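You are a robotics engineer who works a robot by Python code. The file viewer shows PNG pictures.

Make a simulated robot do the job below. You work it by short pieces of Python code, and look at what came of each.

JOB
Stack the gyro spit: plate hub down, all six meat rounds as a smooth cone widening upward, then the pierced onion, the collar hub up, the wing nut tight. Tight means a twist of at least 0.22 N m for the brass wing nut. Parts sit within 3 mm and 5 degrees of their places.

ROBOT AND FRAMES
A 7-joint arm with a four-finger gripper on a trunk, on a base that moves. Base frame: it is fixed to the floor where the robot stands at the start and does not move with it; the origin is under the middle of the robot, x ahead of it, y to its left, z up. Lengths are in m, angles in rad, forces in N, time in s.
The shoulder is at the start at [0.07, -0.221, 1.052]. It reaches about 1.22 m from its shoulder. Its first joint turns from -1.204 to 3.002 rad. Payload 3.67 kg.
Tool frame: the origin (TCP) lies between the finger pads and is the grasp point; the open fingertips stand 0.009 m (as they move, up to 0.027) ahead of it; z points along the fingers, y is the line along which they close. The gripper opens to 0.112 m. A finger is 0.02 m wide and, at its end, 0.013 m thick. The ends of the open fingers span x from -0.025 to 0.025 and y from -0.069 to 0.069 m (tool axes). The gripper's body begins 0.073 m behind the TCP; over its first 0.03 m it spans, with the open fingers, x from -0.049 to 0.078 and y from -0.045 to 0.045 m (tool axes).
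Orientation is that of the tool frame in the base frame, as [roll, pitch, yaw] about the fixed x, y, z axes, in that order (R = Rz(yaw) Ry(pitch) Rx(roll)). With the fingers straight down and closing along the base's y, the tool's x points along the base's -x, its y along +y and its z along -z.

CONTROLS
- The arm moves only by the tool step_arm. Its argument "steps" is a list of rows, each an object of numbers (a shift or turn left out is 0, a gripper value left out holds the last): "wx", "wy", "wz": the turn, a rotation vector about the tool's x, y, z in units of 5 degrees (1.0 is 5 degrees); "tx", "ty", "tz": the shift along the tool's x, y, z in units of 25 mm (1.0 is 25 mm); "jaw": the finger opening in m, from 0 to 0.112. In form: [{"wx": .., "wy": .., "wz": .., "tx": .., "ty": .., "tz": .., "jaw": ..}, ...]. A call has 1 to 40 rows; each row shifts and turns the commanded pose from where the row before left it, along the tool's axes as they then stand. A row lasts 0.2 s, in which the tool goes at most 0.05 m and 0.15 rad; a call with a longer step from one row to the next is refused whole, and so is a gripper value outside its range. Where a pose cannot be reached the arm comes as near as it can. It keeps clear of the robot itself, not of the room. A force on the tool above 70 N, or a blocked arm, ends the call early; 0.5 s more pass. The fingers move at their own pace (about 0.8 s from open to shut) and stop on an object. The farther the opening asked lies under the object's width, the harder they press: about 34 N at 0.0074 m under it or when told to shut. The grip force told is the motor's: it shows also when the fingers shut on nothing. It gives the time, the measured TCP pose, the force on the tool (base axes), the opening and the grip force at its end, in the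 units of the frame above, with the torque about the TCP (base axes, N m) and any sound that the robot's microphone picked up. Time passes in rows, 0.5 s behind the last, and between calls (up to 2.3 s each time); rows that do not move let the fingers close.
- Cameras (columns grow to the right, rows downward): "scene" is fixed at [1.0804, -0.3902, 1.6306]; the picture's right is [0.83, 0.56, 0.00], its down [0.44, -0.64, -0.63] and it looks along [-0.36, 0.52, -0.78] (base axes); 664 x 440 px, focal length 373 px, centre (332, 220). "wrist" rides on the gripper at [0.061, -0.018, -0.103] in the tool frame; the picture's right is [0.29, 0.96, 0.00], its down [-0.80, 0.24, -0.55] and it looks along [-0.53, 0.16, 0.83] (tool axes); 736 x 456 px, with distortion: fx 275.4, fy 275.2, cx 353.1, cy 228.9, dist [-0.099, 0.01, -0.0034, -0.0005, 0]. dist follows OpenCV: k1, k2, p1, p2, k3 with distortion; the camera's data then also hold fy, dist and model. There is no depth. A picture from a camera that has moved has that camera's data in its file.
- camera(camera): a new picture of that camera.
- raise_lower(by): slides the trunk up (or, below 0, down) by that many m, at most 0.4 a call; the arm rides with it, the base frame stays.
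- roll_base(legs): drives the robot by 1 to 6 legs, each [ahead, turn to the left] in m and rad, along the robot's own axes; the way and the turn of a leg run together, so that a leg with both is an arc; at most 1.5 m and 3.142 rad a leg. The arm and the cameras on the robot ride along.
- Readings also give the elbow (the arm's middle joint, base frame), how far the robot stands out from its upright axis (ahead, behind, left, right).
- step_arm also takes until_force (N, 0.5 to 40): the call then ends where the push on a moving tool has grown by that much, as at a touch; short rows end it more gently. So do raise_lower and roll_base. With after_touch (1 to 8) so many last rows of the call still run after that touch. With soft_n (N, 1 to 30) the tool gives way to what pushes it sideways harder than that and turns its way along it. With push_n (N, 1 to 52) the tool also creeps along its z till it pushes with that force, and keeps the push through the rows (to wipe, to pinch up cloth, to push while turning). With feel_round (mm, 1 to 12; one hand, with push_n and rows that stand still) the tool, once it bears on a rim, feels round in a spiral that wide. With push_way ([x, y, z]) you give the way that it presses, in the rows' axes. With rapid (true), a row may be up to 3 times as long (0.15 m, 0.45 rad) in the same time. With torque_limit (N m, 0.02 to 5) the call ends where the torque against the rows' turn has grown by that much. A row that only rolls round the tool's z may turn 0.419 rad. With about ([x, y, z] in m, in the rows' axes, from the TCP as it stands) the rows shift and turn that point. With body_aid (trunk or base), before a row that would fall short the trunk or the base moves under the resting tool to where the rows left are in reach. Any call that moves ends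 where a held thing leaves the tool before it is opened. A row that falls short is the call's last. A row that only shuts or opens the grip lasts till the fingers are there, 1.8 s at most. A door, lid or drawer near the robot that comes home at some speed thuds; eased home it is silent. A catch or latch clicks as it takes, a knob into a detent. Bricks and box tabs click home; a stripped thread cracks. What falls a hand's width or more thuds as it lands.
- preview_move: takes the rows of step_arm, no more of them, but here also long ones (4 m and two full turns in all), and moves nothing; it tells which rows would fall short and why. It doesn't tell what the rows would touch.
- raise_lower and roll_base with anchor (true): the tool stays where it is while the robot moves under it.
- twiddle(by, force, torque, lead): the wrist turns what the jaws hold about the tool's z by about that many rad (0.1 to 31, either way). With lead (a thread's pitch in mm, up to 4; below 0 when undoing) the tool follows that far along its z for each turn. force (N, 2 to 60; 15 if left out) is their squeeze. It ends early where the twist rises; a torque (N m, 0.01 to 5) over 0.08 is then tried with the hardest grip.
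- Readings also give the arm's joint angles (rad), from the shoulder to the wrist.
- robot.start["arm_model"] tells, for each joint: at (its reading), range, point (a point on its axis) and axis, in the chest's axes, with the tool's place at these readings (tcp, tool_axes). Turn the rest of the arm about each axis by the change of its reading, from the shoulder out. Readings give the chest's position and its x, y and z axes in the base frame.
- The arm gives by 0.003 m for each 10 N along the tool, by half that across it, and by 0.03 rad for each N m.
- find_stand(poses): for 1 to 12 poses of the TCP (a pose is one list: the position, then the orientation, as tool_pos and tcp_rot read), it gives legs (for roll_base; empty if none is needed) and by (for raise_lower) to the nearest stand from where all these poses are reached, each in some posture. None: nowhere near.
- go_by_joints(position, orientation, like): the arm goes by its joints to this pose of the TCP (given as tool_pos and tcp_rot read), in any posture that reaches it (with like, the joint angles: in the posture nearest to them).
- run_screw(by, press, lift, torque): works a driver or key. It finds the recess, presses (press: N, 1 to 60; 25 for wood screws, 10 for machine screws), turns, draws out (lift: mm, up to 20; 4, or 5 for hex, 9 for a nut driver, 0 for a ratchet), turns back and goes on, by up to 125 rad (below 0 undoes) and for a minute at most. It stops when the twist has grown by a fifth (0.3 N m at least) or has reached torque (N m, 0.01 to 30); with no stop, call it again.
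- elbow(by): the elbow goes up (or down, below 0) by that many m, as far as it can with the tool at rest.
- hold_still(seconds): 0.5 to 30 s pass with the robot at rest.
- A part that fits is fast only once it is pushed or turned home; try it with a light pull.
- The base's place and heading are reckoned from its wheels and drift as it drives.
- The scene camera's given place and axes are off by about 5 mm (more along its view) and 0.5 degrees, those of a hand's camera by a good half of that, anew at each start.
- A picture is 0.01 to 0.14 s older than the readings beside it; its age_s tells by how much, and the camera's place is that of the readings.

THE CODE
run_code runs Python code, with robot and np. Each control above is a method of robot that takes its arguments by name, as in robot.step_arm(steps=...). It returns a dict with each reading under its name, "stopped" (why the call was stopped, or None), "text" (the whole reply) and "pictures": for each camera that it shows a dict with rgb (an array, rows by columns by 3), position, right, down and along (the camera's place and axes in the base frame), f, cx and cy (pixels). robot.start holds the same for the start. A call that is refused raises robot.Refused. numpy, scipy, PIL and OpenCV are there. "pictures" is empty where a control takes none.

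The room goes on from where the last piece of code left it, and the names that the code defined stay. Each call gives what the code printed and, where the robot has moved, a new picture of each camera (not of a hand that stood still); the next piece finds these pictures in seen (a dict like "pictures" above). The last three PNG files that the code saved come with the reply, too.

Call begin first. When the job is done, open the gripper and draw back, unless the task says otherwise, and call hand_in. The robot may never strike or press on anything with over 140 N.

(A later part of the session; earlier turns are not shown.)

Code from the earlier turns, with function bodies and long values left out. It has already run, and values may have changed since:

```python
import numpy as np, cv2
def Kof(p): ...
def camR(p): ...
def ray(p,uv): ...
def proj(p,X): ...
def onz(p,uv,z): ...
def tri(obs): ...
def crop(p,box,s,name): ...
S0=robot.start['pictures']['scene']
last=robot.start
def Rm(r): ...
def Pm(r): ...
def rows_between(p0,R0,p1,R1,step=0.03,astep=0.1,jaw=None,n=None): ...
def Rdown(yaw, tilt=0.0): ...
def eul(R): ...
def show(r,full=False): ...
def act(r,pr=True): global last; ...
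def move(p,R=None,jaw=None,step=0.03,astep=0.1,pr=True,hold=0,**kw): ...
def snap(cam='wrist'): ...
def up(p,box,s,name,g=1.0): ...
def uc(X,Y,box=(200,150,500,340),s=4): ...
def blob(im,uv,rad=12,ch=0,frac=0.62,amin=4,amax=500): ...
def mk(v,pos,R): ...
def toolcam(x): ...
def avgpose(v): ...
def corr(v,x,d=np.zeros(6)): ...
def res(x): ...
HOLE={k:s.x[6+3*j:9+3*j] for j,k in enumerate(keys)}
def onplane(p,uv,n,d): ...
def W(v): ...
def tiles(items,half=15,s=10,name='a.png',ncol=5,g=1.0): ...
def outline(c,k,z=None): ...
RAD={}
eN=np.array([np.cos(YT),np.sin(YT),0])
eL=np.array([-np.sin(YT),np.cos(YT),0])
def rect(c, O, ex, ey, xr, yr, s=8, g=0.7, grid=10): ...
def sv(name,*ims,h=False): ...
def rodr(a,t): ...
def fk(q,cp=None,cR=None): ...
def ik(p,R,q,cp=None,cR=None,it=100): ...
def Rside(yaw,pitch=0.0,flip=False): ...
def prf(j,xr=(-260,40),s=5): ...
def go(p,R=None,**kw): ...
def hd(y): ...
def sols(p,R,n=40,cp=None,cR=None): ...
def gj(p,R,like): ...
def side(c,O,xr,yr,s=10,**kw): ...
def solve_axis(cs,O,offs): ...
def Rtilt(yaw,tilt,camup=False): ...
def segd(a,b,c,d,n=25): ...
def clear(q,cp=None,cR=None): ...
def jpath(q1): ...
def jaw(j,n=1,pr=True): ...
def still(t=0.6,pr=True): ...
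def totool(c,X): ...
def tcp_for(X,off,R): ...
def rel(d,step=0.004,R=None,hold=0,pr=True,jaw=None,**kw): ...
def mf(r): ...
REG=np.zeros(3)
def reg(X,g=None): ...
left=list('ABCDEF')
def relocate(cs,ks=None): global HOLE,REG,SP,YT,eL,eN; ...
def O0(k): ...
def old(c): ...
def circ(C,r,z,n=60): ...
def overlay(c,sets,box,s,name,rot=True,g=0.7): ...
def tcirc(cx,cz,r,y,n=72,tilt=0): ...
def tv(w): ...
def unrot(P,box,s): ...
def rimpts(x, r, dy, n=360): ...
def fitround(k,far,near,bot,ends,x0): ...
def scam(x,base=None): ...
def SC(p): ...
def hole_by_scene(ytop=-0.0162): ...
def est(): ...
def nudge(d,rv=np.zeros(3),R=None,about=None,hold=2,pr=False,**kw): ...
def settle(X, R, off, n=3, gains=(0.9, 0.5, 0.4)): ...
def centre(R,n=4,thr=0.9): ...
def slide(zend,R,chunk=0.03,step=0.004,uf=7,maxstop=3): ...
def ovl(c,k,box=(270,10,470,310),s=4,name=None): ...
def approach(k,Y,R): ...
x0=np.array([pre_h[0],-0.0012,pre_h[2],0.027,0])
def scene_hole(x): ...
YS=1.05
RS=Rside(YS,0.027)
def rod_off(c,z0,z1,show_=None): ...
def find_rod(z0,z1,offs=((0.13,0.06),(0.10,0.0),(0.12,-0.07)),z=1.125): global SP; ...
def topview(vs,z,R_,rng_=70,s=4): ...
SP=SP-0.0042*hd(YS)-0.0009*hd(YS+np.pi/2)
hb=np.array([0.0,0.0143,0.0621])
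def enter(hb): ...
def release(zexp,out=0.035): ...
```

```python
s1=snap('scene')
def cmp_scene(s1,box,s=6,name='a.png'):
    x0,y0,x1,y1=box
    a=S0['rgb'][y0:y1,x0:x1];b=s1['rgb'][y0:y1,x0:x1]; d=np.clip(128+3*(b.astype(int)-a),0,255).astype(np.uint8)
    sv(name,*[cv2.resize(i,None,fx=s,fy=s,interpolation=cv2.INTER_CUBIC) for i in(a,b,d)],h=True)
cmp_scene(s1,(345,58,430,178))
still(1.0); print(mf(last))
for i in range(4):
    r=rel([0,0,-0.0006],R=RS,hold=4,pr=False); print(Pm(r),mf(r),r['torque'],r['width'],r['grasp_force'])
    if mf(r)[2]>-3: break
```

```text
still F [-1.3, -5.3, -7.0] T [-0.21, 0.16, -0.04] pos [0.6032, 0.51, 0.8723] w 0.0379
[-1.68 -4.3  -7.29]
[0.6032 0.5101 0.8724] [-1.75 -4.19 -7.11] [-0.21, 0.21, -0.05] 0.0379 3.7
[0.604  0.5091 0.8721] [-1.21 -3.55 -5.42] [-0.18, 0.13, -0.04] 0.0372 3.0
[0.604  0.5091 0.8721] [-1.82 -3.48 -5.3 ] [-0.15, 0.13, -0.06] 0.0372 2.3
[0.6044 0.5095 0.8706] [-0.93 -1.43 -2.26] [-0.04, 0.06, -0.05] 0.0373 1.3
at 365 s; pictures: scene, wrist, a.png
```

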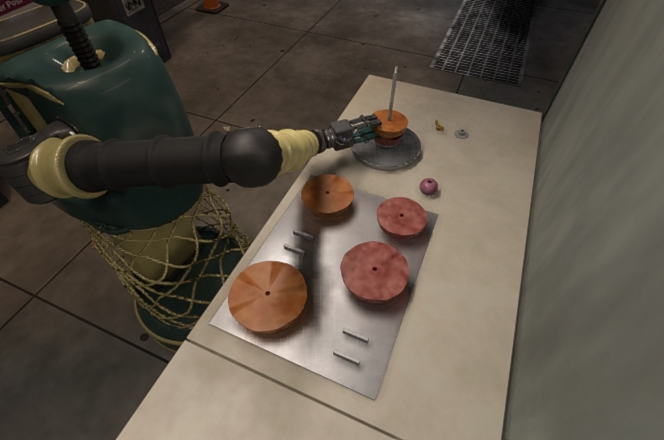

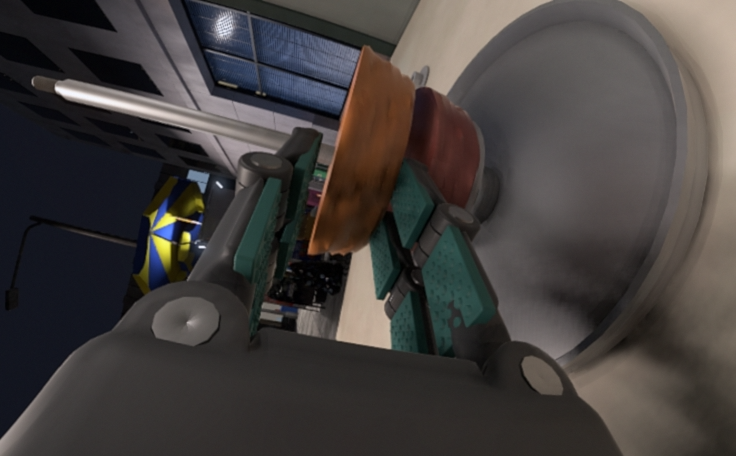

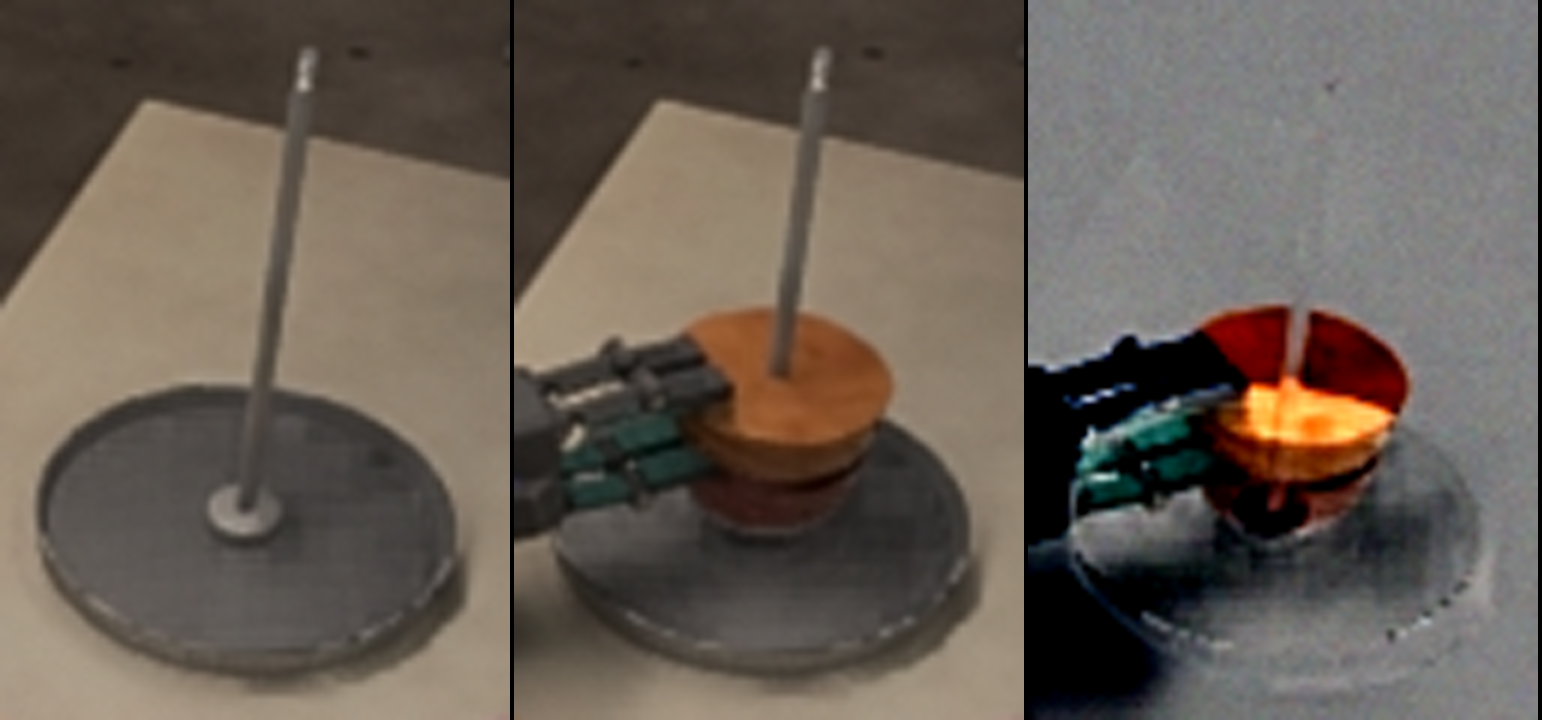

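```python
r=rel(-0.022*hd(YS)+[0,0,-0.001],R=RS,step=0.002,until_force=15,hold=3)
if not r['stopped']:
    r=rel(-0.06*hd(YS)+[0,0,0.02],R=RS,step=0.015,hold=2,jaw=0.06); w=snap()
    sv('a.png',side(W(w),SP,(-120,120),(780,910),s=6))
```

```text
t 368.0 pos [0.5932, 0.4942, 0.8708] rot [-1.6, -0.002, -0.525] F [1.0, -0.7, 0.2] T [0.02, -0.02, -0.02] w 0.0368 0.0 stop None
    mean force: [-0.11, -0.06, 0.19]
    joints allow a turn about the tool's z of: [3.316, -0.698]
t 369.6 pos [0.5637, 0.4419, 0.8906] rot [-1.6, -0.002, -0.525] F [0.4, 0.3, 0.1] T [0.01, 0.01, 0.0] w 0.06 0.1 stop None
    mean force: [-0.21, -0.79, 0.03]
    joints allow a turn about the tool's z of: [3.491, -0.524]
at 370 s; pictures: scene, wrist, a.png
```

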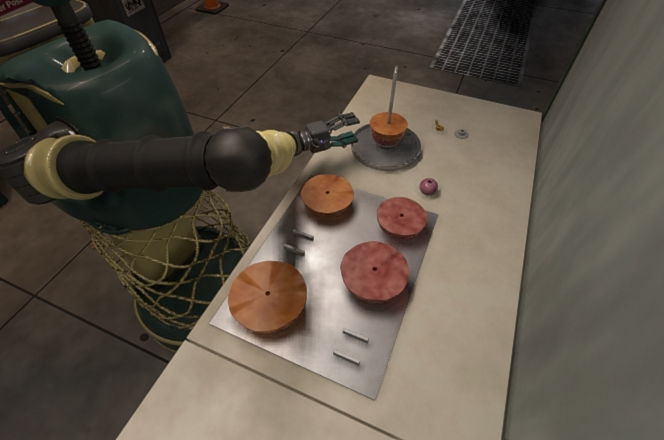

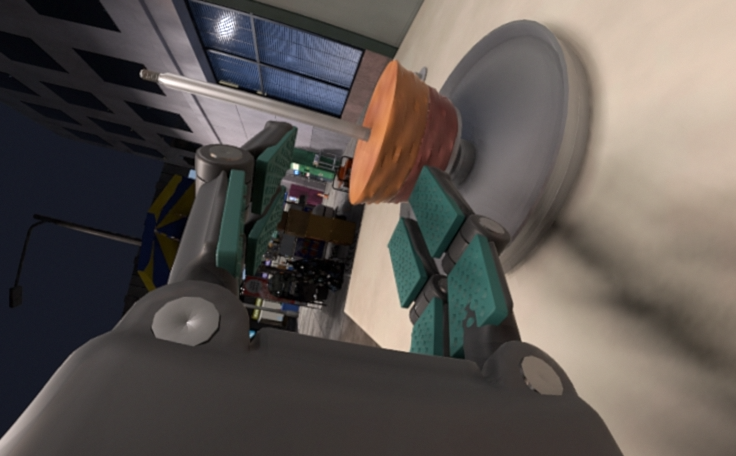

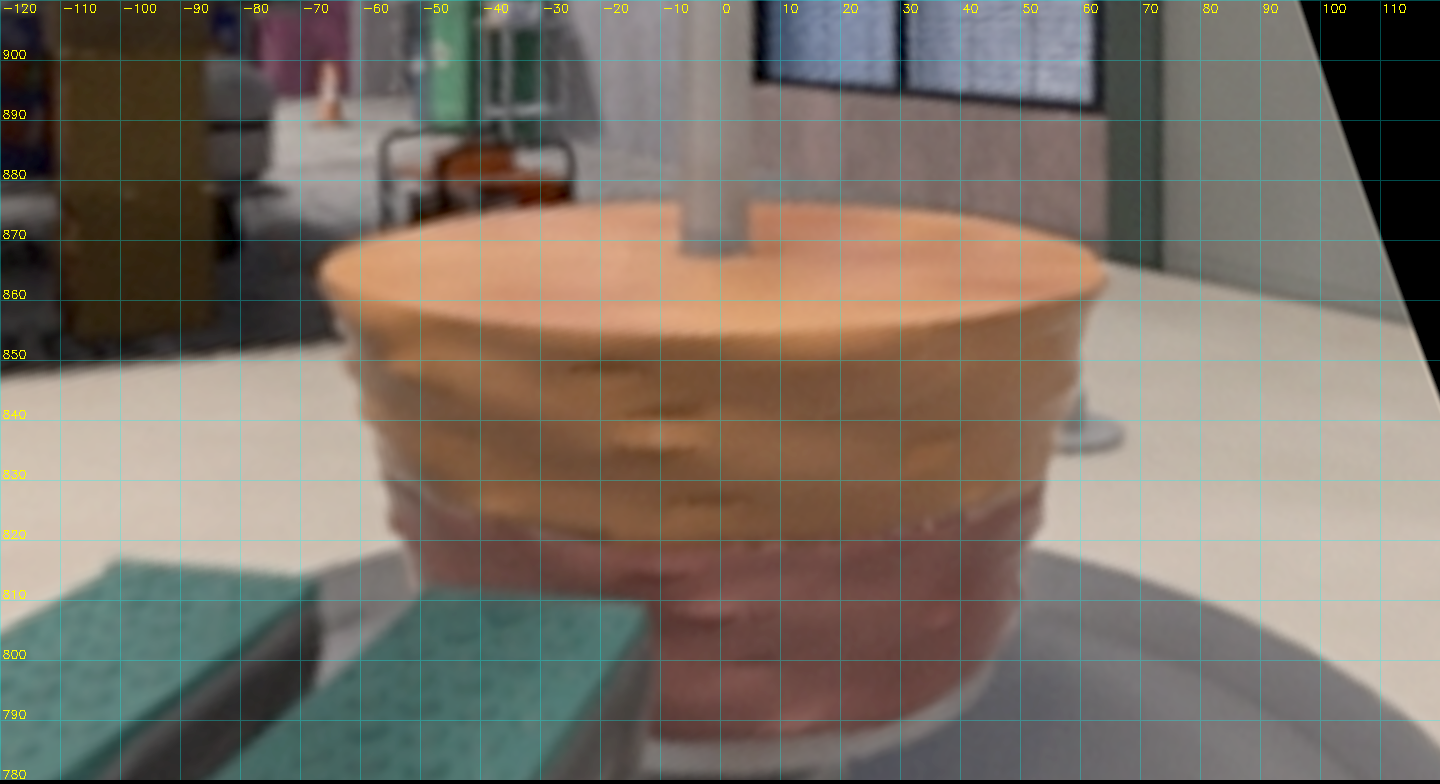

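```python
SPK=SP.copy()
YB=np.radians(52)+REG[2]; RB=Rside(YB,np.radians(10))
r=go([0.60,0.30,0.98],Rside(YB,0.25),jaw=0.044)
r=go(O0('B')-0.19*hd(YB)+[0,0,0.93],Rside(YB,0.25),hold=2); w1=W(snap())
r=go(O0('B')-0.125*hd(YB)+[0,0,0.87],RB,step=0.015,hold=2); w2=W(snap()); print(r['joint angles'],r['elbow'])
relocate([w1,w2]); print('rod by map minus rod by feel',(SP-SPK)*1000); SP=SPK.copy()
ovl(w2,'B',name='a.png');
```

```text
t 371.9 pos [0.6016, 0.3018, 0.9779] rot [-1.819, 0.005, -0.658] F [-0.1, 0.7, 0.4] T [0.01, 0.03, 0.0] w 0.0437 0.3 stop None
    joints allow a turn about the tool's z of: [4.014, -1.047]
   err mm [ 1.6  1.8 -2.1] deg [0.26 0.16 0.19]
t 374.6 pos [0.7342, 0.1393, 0.9325] rot [-1.82, -0.005, -0.657] F [0.8, 0.6, 0.3] T [-0.02, -0.01, 0.0] w 0.0437 0.1 stop None
    mean force: [0.21, -0.29, -0.11]
    joints allow a turn about the tool's z of: [6.283, -1.396]
   err mm [-1.  -2.   2.5] deg [-0.14 -0.25  0.25]
t 376.6 pos [0.7765, 0.1925, 0.8724] rot [-1.75, 0.003, -0.666] F [0.0, -0.8, -0.7] T [-0.01, 0.03, -0.01] w 0.0437 0.1 stop None
    mean force: [-0.13, 0.39, 0.05]
    joints allow a turn about the tool's z of: [6.283, -1.396]
   err mm [ 1.4 -0.1  2.4] deg [-0.1   0.3  -0.27]
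[1.874, 0.335, 0.939, 2.142, -0.302, 0.89, -2.513] [0.6841, -0.3765, 1.1805]
REG [0.0009 0.0095 0.0019] ['B', 'B'] [-0.7 -0.3  0.6  0.2  0. ]
SP [0.6432 0.5753 0.    ]
rod by map minus rod by feel [3.0845 3.8363 0.    ]
at 377 s; pictures: scene, wrist, a.png
```

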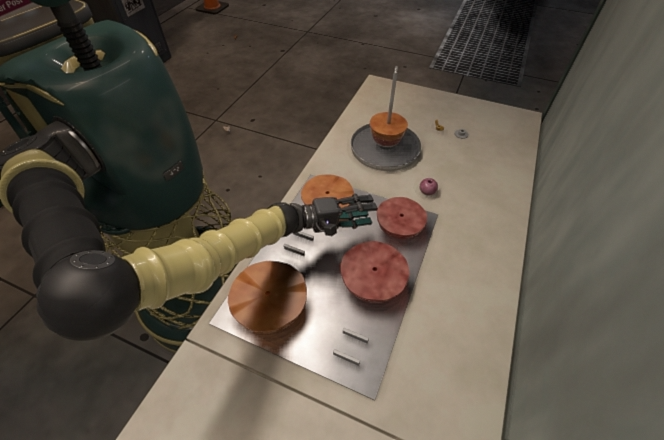

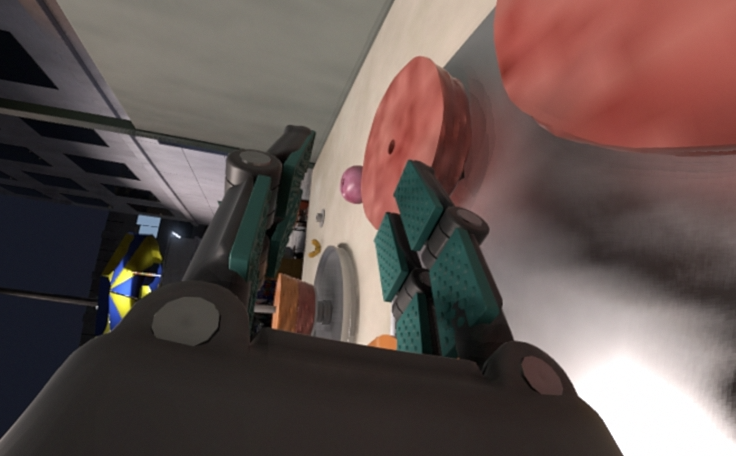

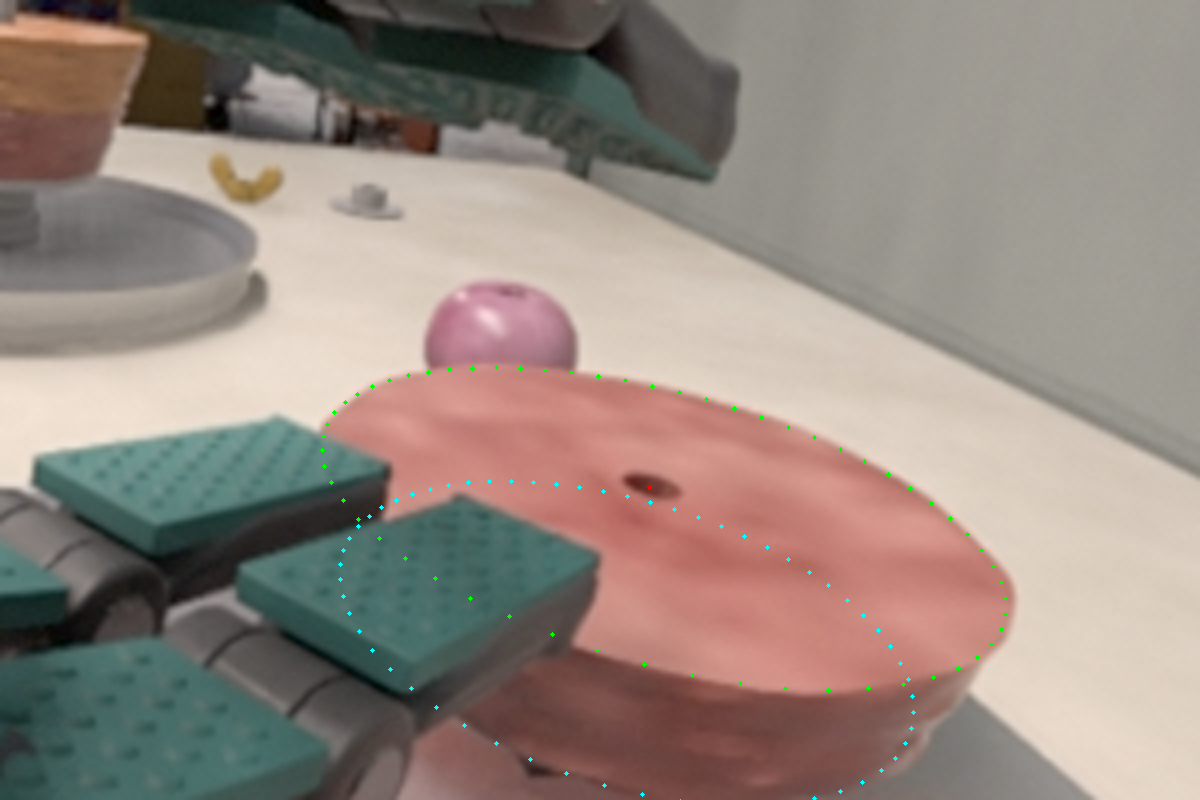

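```python
def approach(k,Y,R,lat=0.0):
    h=hd(Y); X=O0(k)-(RAD[k]+0.033)*h+lat*hd(Y+np.pi/2)
    r=go(X+[0,0,0.86],R,step=0.01,pr=False)
    r=go(X+[0,0,0.813],R,step=0.005,until_force=3)
    if r['stopped']: return False
    settle(X+[0,0,0.809],R,np.zeros(3),n=2)
    r=rel([0,0,-0.013],R=R,step=0.001,until_force=2.5); print('touch',Pm(r)[2],mf(r))
    r=rel([0,0,0.0013],R=R,hold=3); print(mf(r)); return True
approach('B',YB,RB,lat=-0.002)
p,Rt,c=est(); print(Rt.T@(np.r_[HOLE['B'][:2],0.796]-p)); ovl(c,'B',name='a.png'); crop(snap('scene'),(270,160,440,290),7,'b.png')
```

```text
t 380.2 pos [0.79, 0.2085, 0.8113] rot [-1.739, 0.0, -0.654] F [0.5, -0.1, -0.1] T [0.02, -0.01, 0.0] w 0.0437 0.1 stop None
    joints allow a turn about the tool's z of: [6.283, -1.396]
   err mm [-1.6  0.6 -1.7] deg [ 0.29 -0.22  0.42]
settle err mm [-1.  -0.   0.6] deg [-0.06  0.27 -0.12]
t 384.1 pos [0.7915, 0.2078, 0.8029] rot [-1.749, 0.004, -0.664] F [0.7, 1.3, 1.7] T [0.03, -0.03, 0.01] w 0.0435 0.0 stop stopped in row 10: the force on the tool changed by as much as was asked; the commanded pose now lies on the row's line, as far along as the tool got
    joints allow a turn about the tool's z of: [6.283, -1.396]
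    stopped in row 10: the force on the tool changed by as much as was asked; the commanded pose now lies on the row's line, as far along as the tool got
touch 0.8029 [0.7 1.3 1.7]
t 384.9 pos [0.791, 0.2076, 0.8031] rot [-1.749, 0.004, -0.664] F [0.1, 0.1, 0.2] T [0.0, 0.01, 0.0] w 0.0441 0.1 stop None
    mean force: [-0.05, -0.21, 0.06]
    joints allow a turn about the tool's z of: [6.283, -1.396]
[-0.05 -0.21  0.06]
[-0.0013 -0.0117  0.1039]
at 385 s; pictures: scene, wrist, a.png, b.png
```

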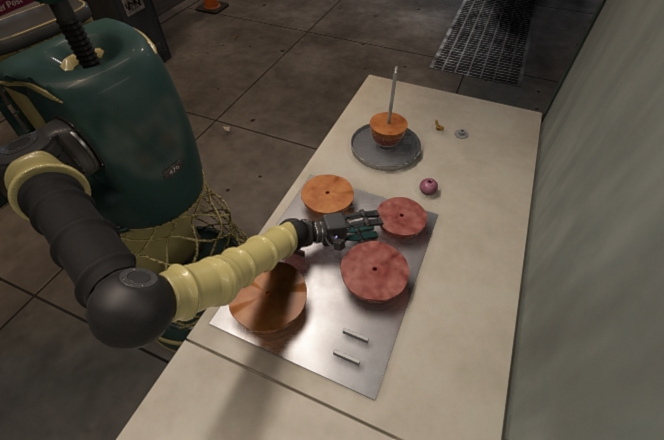

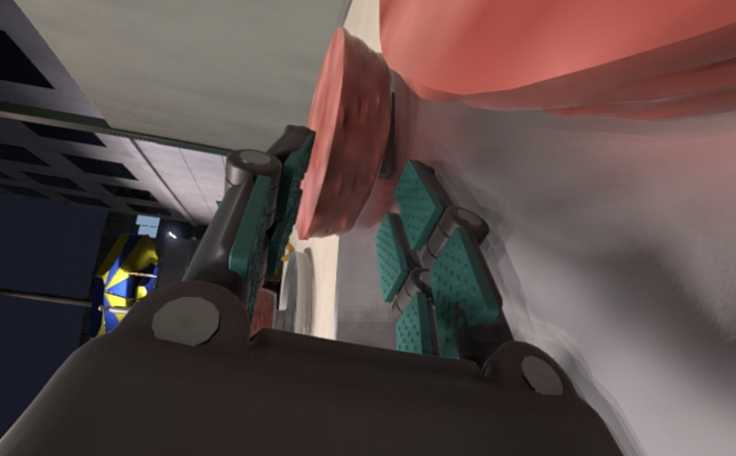

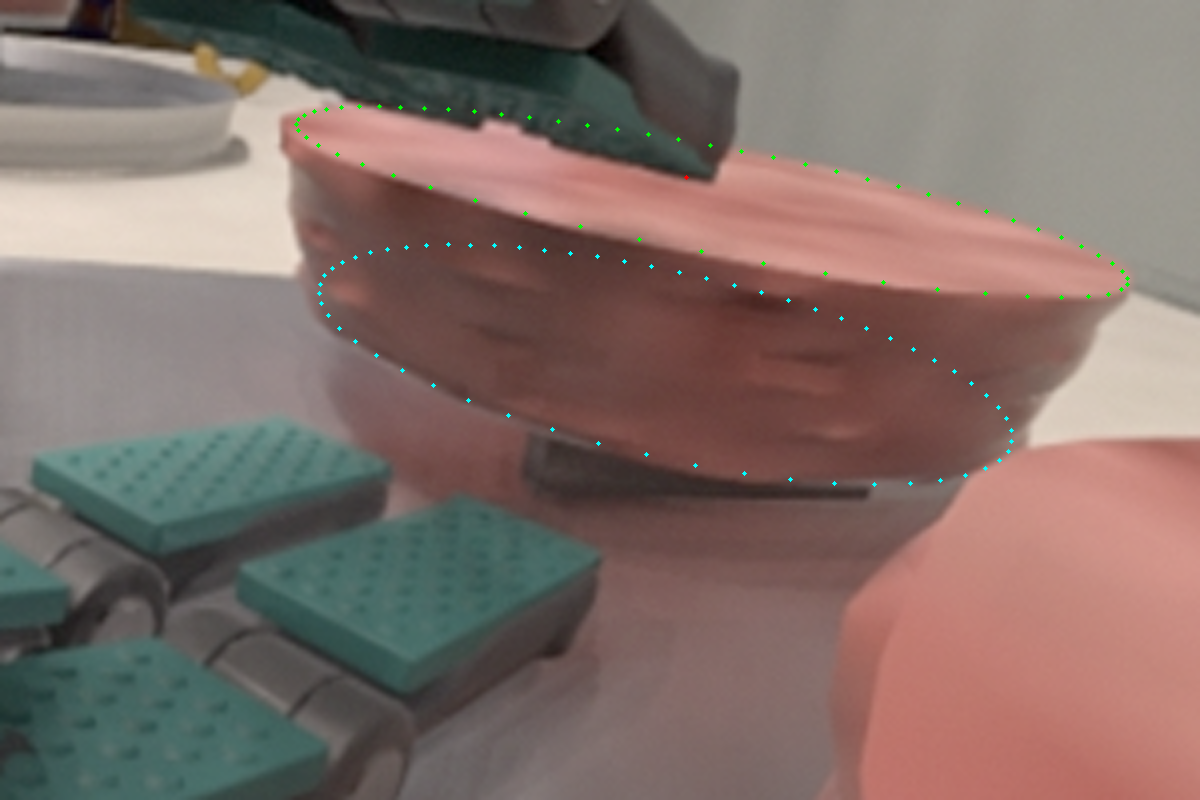

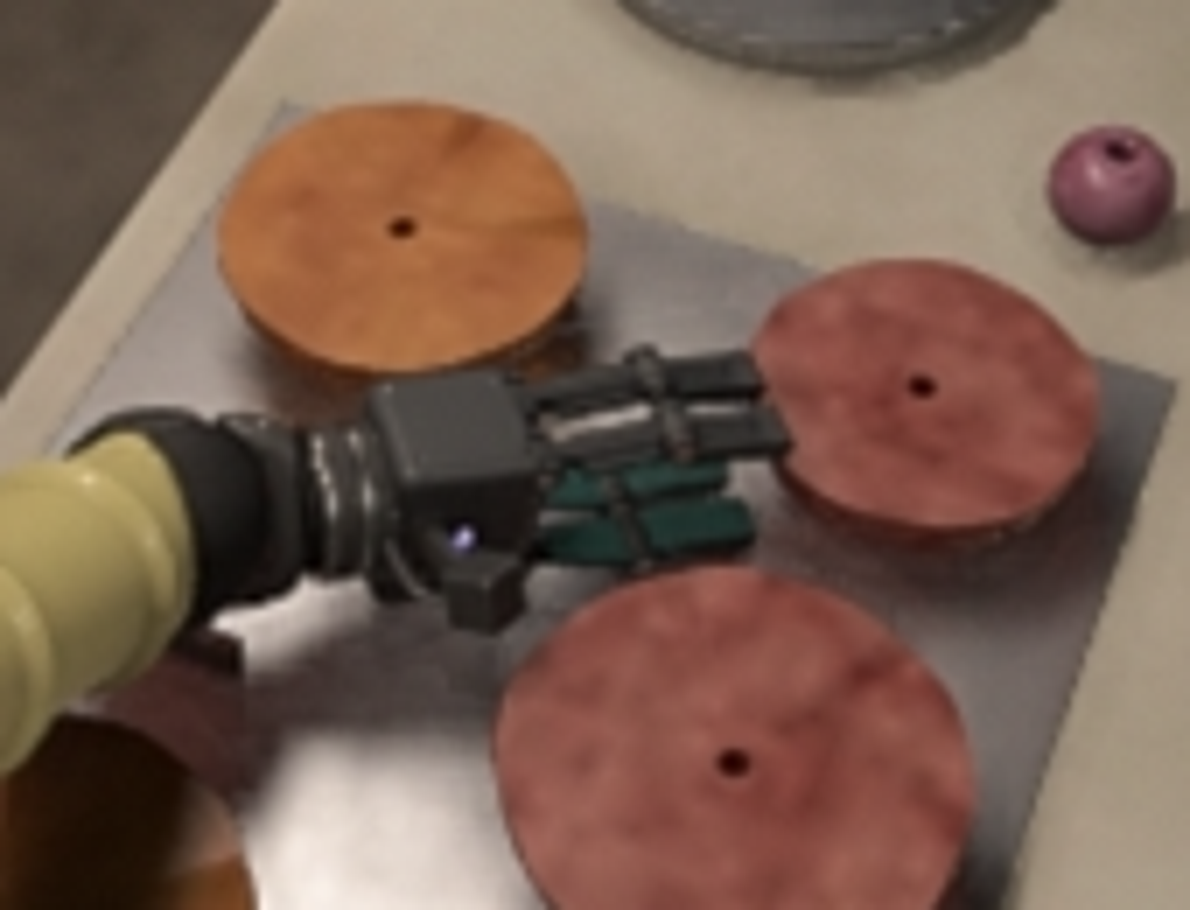

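```python
Xc=onz(c,unrot([(541,491)],(270,10,470,310),4)[0],0.7632); ct=Rt.T@(Xc-p); print('corner in tool',ct,(Xc-O0('B'))@np.array([eN,eL]).T)
lat=np.clip(ct[0],-0.004,0.004)
r=rel(lat*RB[:,0],R=RB,pr=False)
r=rel(0.038*hd(YB)+[0,0,0.0003],R=RB,step=0.003,until_force=3,hold=3)
p,Rt,c=est(); print(Rt.T@(np.r_[HOLE['B'][:2],0.796]-p)); ovl(c,'B',s=5,name='a.png');
```

```text
corner in tool [0.0012 0.0284 0.066 ] [-0.0321 -0.0309]
t 388.6 pos [0.8141, 0.2362, 0.8033] rot [-1.749, 0.004, -0.664] F [-1.0, -1.0, 0.5] T [-0.01, 0.01, 0.02] w 0.0441 0.1 stop stopped in row 14: the force on the tool changed by as much as was asked; the commanded pose now lies on the row's line, as far along as the tool got
    joints allow a turn about the tool's z of: [6.283, -1.396]
    stopped in row 14: the force on the tool changed by as much as was asked; the commanded pose now lies on the row's line, as far along as the tool got
[-0.0039 -0.0041  0.0676]
at 389 s; pictures: scene, wrist, a.png
```

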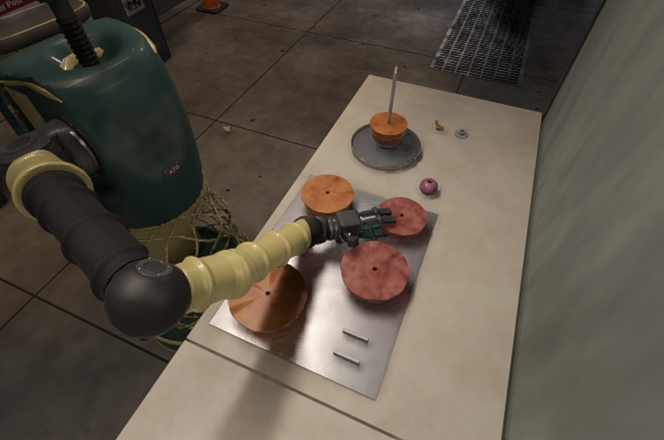

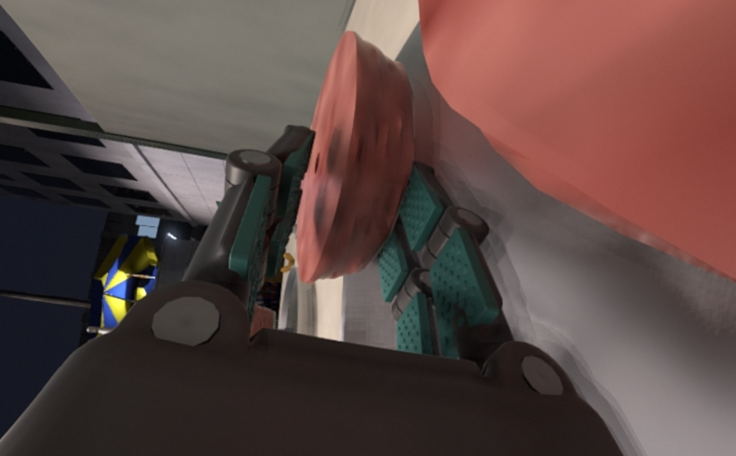

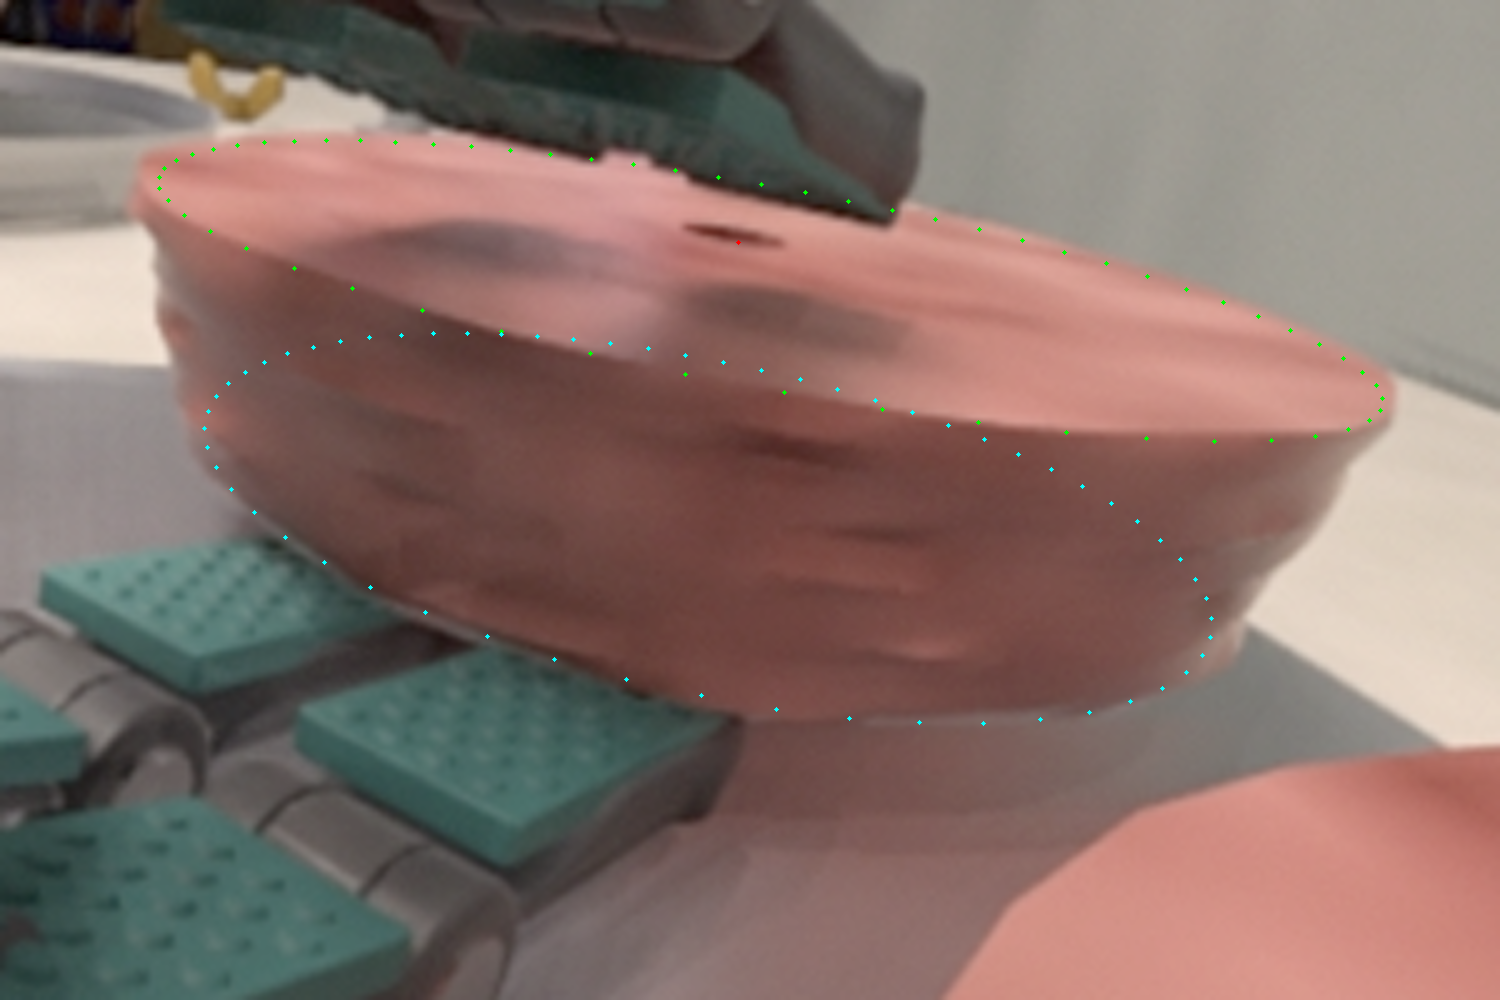

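```python
def grasp(k,Y,R,up1,up2):
    global x0
    p,Rt,c=est(); pre_h=Rt.T@(np.r_[HOLE[k][:2],0.796]-p); print(pre_h)
    rel(-0.0007*hd(Y),R=R,pr=False)
    r=jaw(0.038,pr=False); r=rel([0,0,up1],R=R,step=0.002); r=jaw(0.033,pr=False); r=rel([0,0,up2],R=R,step=0.002); r=jaw(0.018,3)
    r=rel([0,0,0.04],R=R,step=0.004,hold=3); print(mf(r))
    r=go(Pm(last)+[0,0,0.07],Rside(Y,0.03),step=0.012,astep=0.025,hold=3); w=snap()
    x0=np.array([pre_h[0],-0.0005,pre_h[2]+0.0012,0.027,0])
    overlay(tv(w),[(rimpts(x0,RAD[k],-0.015,72),(0,255,0)),(rimpts(x0,RAD[k]-0.008,0.015,72),(0,255,255))],(280,0,440,310),5,'a.png'); return w
w=grasp('B',YB,RB,0.005,0.003); scene_hole(x0)
```

```text
[-0.0039 -0.0041  0.0676]
t 390.8 pos [0.8138, 0.2351, 0.8085] rot [-1.749, 0.004, -0.664] F [-0.4, -0.3, -2.0] T [-0.01, 0.02, 0.01] w 0.038 1.0 stop None
    joints allow a turn about the tool's z of: [6.283, -1.396]
t 392.0 pos [0.816, 0.2362, 0.8113] rot [-1.749, 0.004, -0.664] F [0.6, 0.3, -1.5] T [-0.04, 0.01, -0.04] w 0.0332 0.5 stop None
    joints allow a turn about the tool's z of: [6.283, -1.396]
t 393.0 pos [0.8157, 0.2358, 0.8117] rot [-1.745, 0.005, -0.662] F [-0.7, 0.9, 0.1] T [0.13, -0.09, 0.06] w 0.0306 33.6 stop None
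    mean force: [0.06, 0.39, -0.37]
    joints allow a turn about the tool's z of: [6.283, -1.396]
t 395.7 pos [0.8165, 0.2361, 0.8513] rot [-1.75, 0.002, -0.665] F [1.3, 0.6, -4.2] T [-0.25, 0.18, 0.0] w 0.03 33.6 stop None
    mean force: [-0.22, 0.08, -4.64]
    joints allow a turn about the tool's z of: [6.283, -1.396]
[-0.22  0.08 -4.64]
t 397.6 pos [0.8163, 0.2353, 0.9217] rot [-1.606, 0.0, -0.663] F [0.0, -1.3, -4.9] T [-0.24, 0.18, 0.03] w 0.03 33.6 stop None
    mean force: [0.05, 0.3, -4.41]
    joints allow a turn about the tool's z of: [6.283, -1.396]
   err mm [-0.2 -0.8  0.4] deg [-0.24  0.18 -0.1 ]
hole in tool [-0.0048 -0.0155  0.0718]
at 398 s; pictures: scene, wrist, a.png
```

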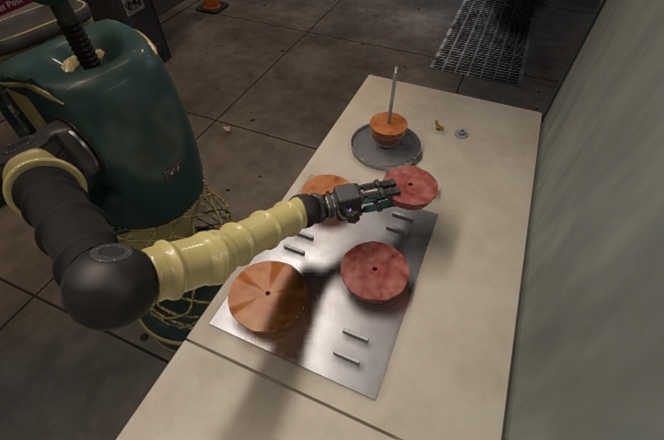

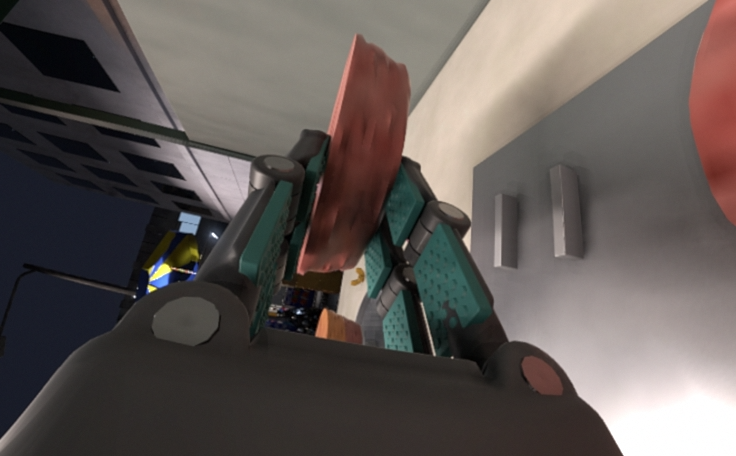

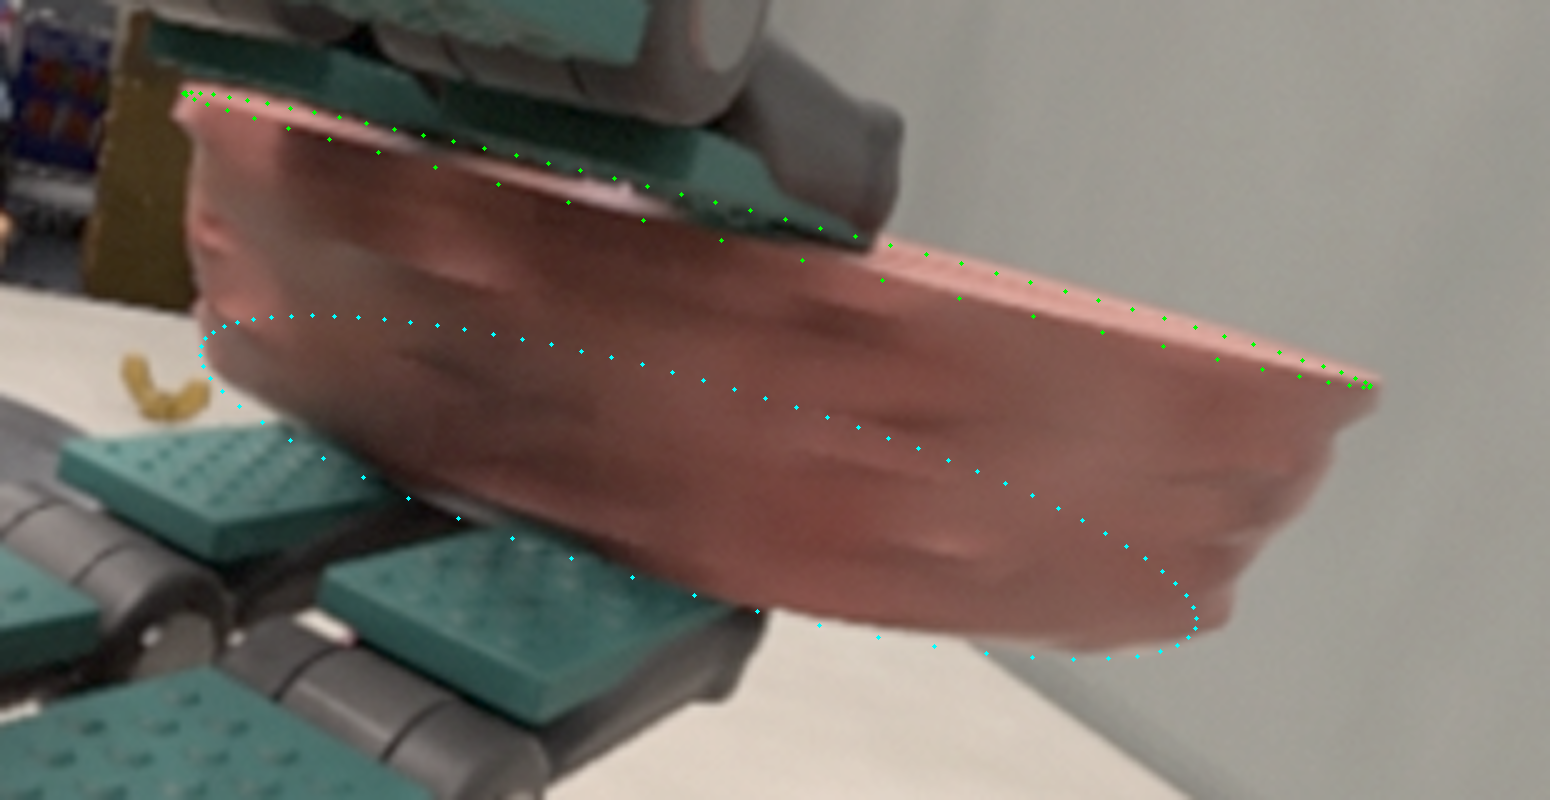

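```python
left.remove('B'); x0[1]=-0.0012
r=go([0.70,0.25,1.04],RS,step=0.02,astep=0.05,hold=3); scene_hole(x0)
r=go([0.62,0.35,1.11],RS,step=0.02,hold=3); scene_hole(x0); print(r['joint angles'])
hb=np.array([-0.0042,0.0138,0.0712])
if enter(hb):
    ok=slide(1.01,RS,chunk=0.012,step=0.002,uf=6)
    if ok: ok=slide(0.91,RS,chunk=0.035,uf=7)
print(last['joint angles'],last['elbow'])
```

```text
t 400.2 pos [0.6991, 0.2485, 1.0403] rot [-1.589, -0.005, -0.516] F [-0.3, 0.2, -4.3] T [-0.25, 0.16, -0.02] w 0.03 34.0 stop None
    mean force: [-0.12, 0.26, -4.45]
    joints allow a turn about the tool's z of: [4.887, -1.396]
   err mm [-0.9 -1.5  0.3] deg [ 0.3  -0.5   0.28]
hole in tool [-0.0028 -0.0162  0.0709]
t 402.9 pos [0.6223, 0.3522, 1.109] rot [-1.6, 0.007, -0.523] F [-0.5, -0.1, -3.9] T [-0.31, 0.17, 0.0] w 0.03 33.6 stop None
    mean force: [-0.1, 0.05, -4.35]
    joints allow a turn about the tool's z of: [3.84, -1.396]
   err mm [ 2.3  2.2 -1. ] deg [ 0.09  0.41 -0.13]
hole in tool [-0.0028 -0.0162  0.0707]
[2.19, 0.091, 1.246, 2.183, 0.051, 0.967, -2.499]
t 406.2 pos [0.6067, 0.5072, 1.0976] rot [-1.594, -0.003, -0.525] F [0.7, 0.7, -4.1] T [-0.28, 0.11, 0.0] w 0.03 34.1 stop None
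    joints allow a turn about the tool's z of: [2.967, -0.524]
   err mm [-1.9 -0.8 -0.1] deg [ 0.1  -0.26 -0.24]
settle err mm [ 1.  -1.  -0.8] deg [-0.35  0.17 -0.15]
t 411.5 pos [0.6097, 0.5086, 1.0683] rot [-1.605, 0.001, -0.525] F [0.6, 0.5, -4.9] T [-0.27, 0.13, 0.0] w 0.03 33.3 stop None
    mean force: [0.22, 0.03, -4.85]
    joints allow a turn about the tool's z of: [2.967, -0.524]
[ 0.22  0.03 -4.85]
[0.6091, 0.5104, 1.0574] [-1.599, 0.002, -0.518] F [-1.66  1.6  -2.63] T [-0.13, 0.11, 0.16] 0.03 
[0.6088, 0.509, 1.044] [-1.602, -0.002, -0.518] F [ 0.1   0.09 -4.42] T [-0.26, 0.17, 0.01] 0.03 
[0.6084, 0.5091, 1.0326] [-1.602, -0.002, -0.518] F [-0.02  0.12 -4.47] T [-0.28, 0.14, 0.02] 0.03 
[0.6087, 0.5107, 1.0192] [-1.602, -0.002, -0.518] F [-0.41 -1.01 -4.48] T [-0.27, 0.16, 0.02] 0.03 
[0.6087, 0.5102, 1.0121] [-1.602, -0.002, -0.518] F [-0.17 -0.4  -4.31] T [-0.27, 0.14, 0.02] 0.03 
[0.6091, 0.5105, 1.0106] [-1.601, -0.002, -0.517] F [-0.61 -0.14 -4.4 ] T [-0.27, 0.12, 0.04] 0.03 
[0.6081, 0.5095, 0.9741] [-1.6, -0.001, -0.52] F [ 0.98  1.06 -4.34] T [-0.25, 0.1, -0.02] 0.03 
[0.6096, 0.5099, 0.939] [-1.601, -0.001, -0.519] F [-0.16  0.05 -4.77] T [-0.27, 0.14, 0.05] 0.03 
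[0.6093, 0.5108, 0.9105] [-1.601, -0.001, -0.519] F [-0.75 -1.26 -4.58] T [-0.25, 0.13, 0.04] 0.03 
[1.913, -0.311, 1.084, 1.84, -0.134, 1.1, -2.429] [0.6471, -0.0455, 1.1972]
at 437 s; pictures: scene, wrist
```

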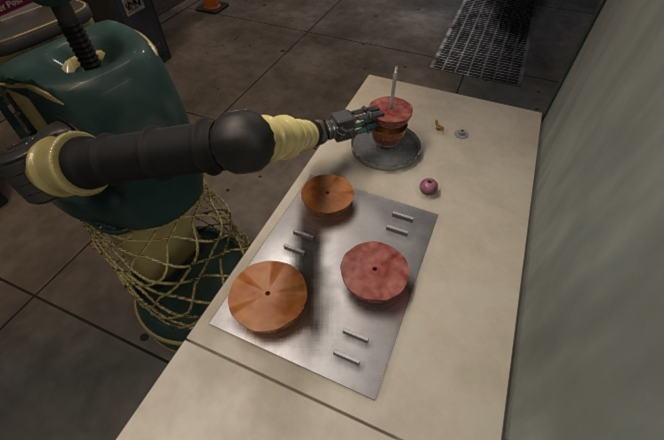

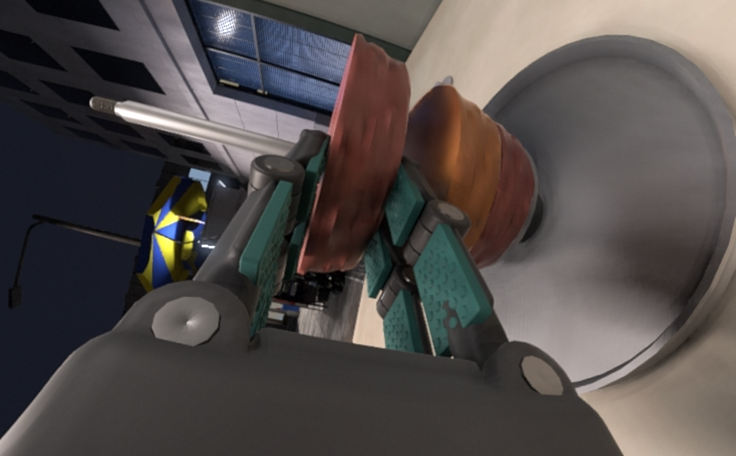

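```python
def unload(Wt,n=5):
    if 'mean force' not in last: still(0.6,False)
    for i in range(n):
        print('   load',mf(last),Pm(last)[2],last['width'])
        if mf(last)[2]>-0.9*Wt: break
        rel([0,0,-0.0006],R=RS,hold=4,pr=False)
def release(zexp,Wt,depth=0.018):
    for i in range(3):
        centre(RS)
        r=rel([0,0,-(Pm(last)[2]-zexp+0.006)],R=RS,step=0.0015,until_force=6,pr=False); print('touch z',Pm(r)[2],'expected',zexp,r['force'],bool(r['stopped']))
        if Pm(r)[2]-zexp<0.003: break
    if abs(Pm(r)[2]-zexp)>0.004: print('unexpected'); return False
    r=rel([0,0,0.0055],R=RS,hold=3,pr=False); print('   raised',Pm(r)[2],mf(r))
    r=jaw(0.036,3,pr=False); unload(Wt)
    p0=Pm(last)
    for i in range(4):
        gone=(p0-Pm(last))@hd(YS); d=depth+0.008-gone
        if d<0.002: break
        r=rel(-d*hd(YS)+[0,0,-0.09*d],R=RS,step=0.002,until_force=15,hold=3,pr=False); print('   out',Pm(r),mf(r),bool(r['stopped']))
        if not r['stopped']: break
        unload(Wt)
    else: return False
    r=rel(-0.012*hd(YS),R=RS,step=0.004,until_force=10,hold=2)
    if r['stopped']: return False
    r=rel(-0.06*hd(YS)+[0,0,0.02],R=RS,step=0.015,hold=2,jaw=0.06); w=snap()
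    sv('a.png',side(W(w),SP,(-120,120),(zexp*1000-100,zexp*1000+30),s=6)); return True
print(release(0.899,4.5))
```

```text
touch z 0.8992 expected 0.899 [-1.1, 0.1, -2.1] True
   raised 0.9026 [ 0.86  1.78 -4.88]
   load [-0.01 -0.71 -6.02] 0.902 0.0371
   load [-0.99 -1.09 -5.8 ] 0.9017 0.0368
   load [-2.14 -2.35 -6.43] 0.9019 0.0368
   load [-1.24 -0.99 -4.39] 0.9017 0.0364
   load [-0.67 -0.51 -3.88] 0.9017 0.0364
   out [0.5951 0.4855 0.8995] [-0.37 -0.19  0.19] False
t 453.9 pos [0.5892, 0.4752, 0.9015] rot [-1.604, -0.002, -0.518] F [-0.6, 0.5, 0.2] T [0.02, 0.0, 0.0] w 0.0361 0.0 stop None
    mean force: [0.09, -0.28, 0.16]
    joints allow a turn about the tool's z of: [3.316, -0.349]
t 455.4 pos [0.559, 0.423, 0.919] rot [-1.604, -0.002, -0.518] F [0.4, 0.7, 0.4] T [0.0, 0.03, 0.04] w 0.0601 0.0 stop None
    mean force: [-0.23, -0.34, 0.0]
    joints allow a turn about the tool's z of: [3.665, -0.524]
True
at 455 s; pictures: scene, wrist, a.png
```

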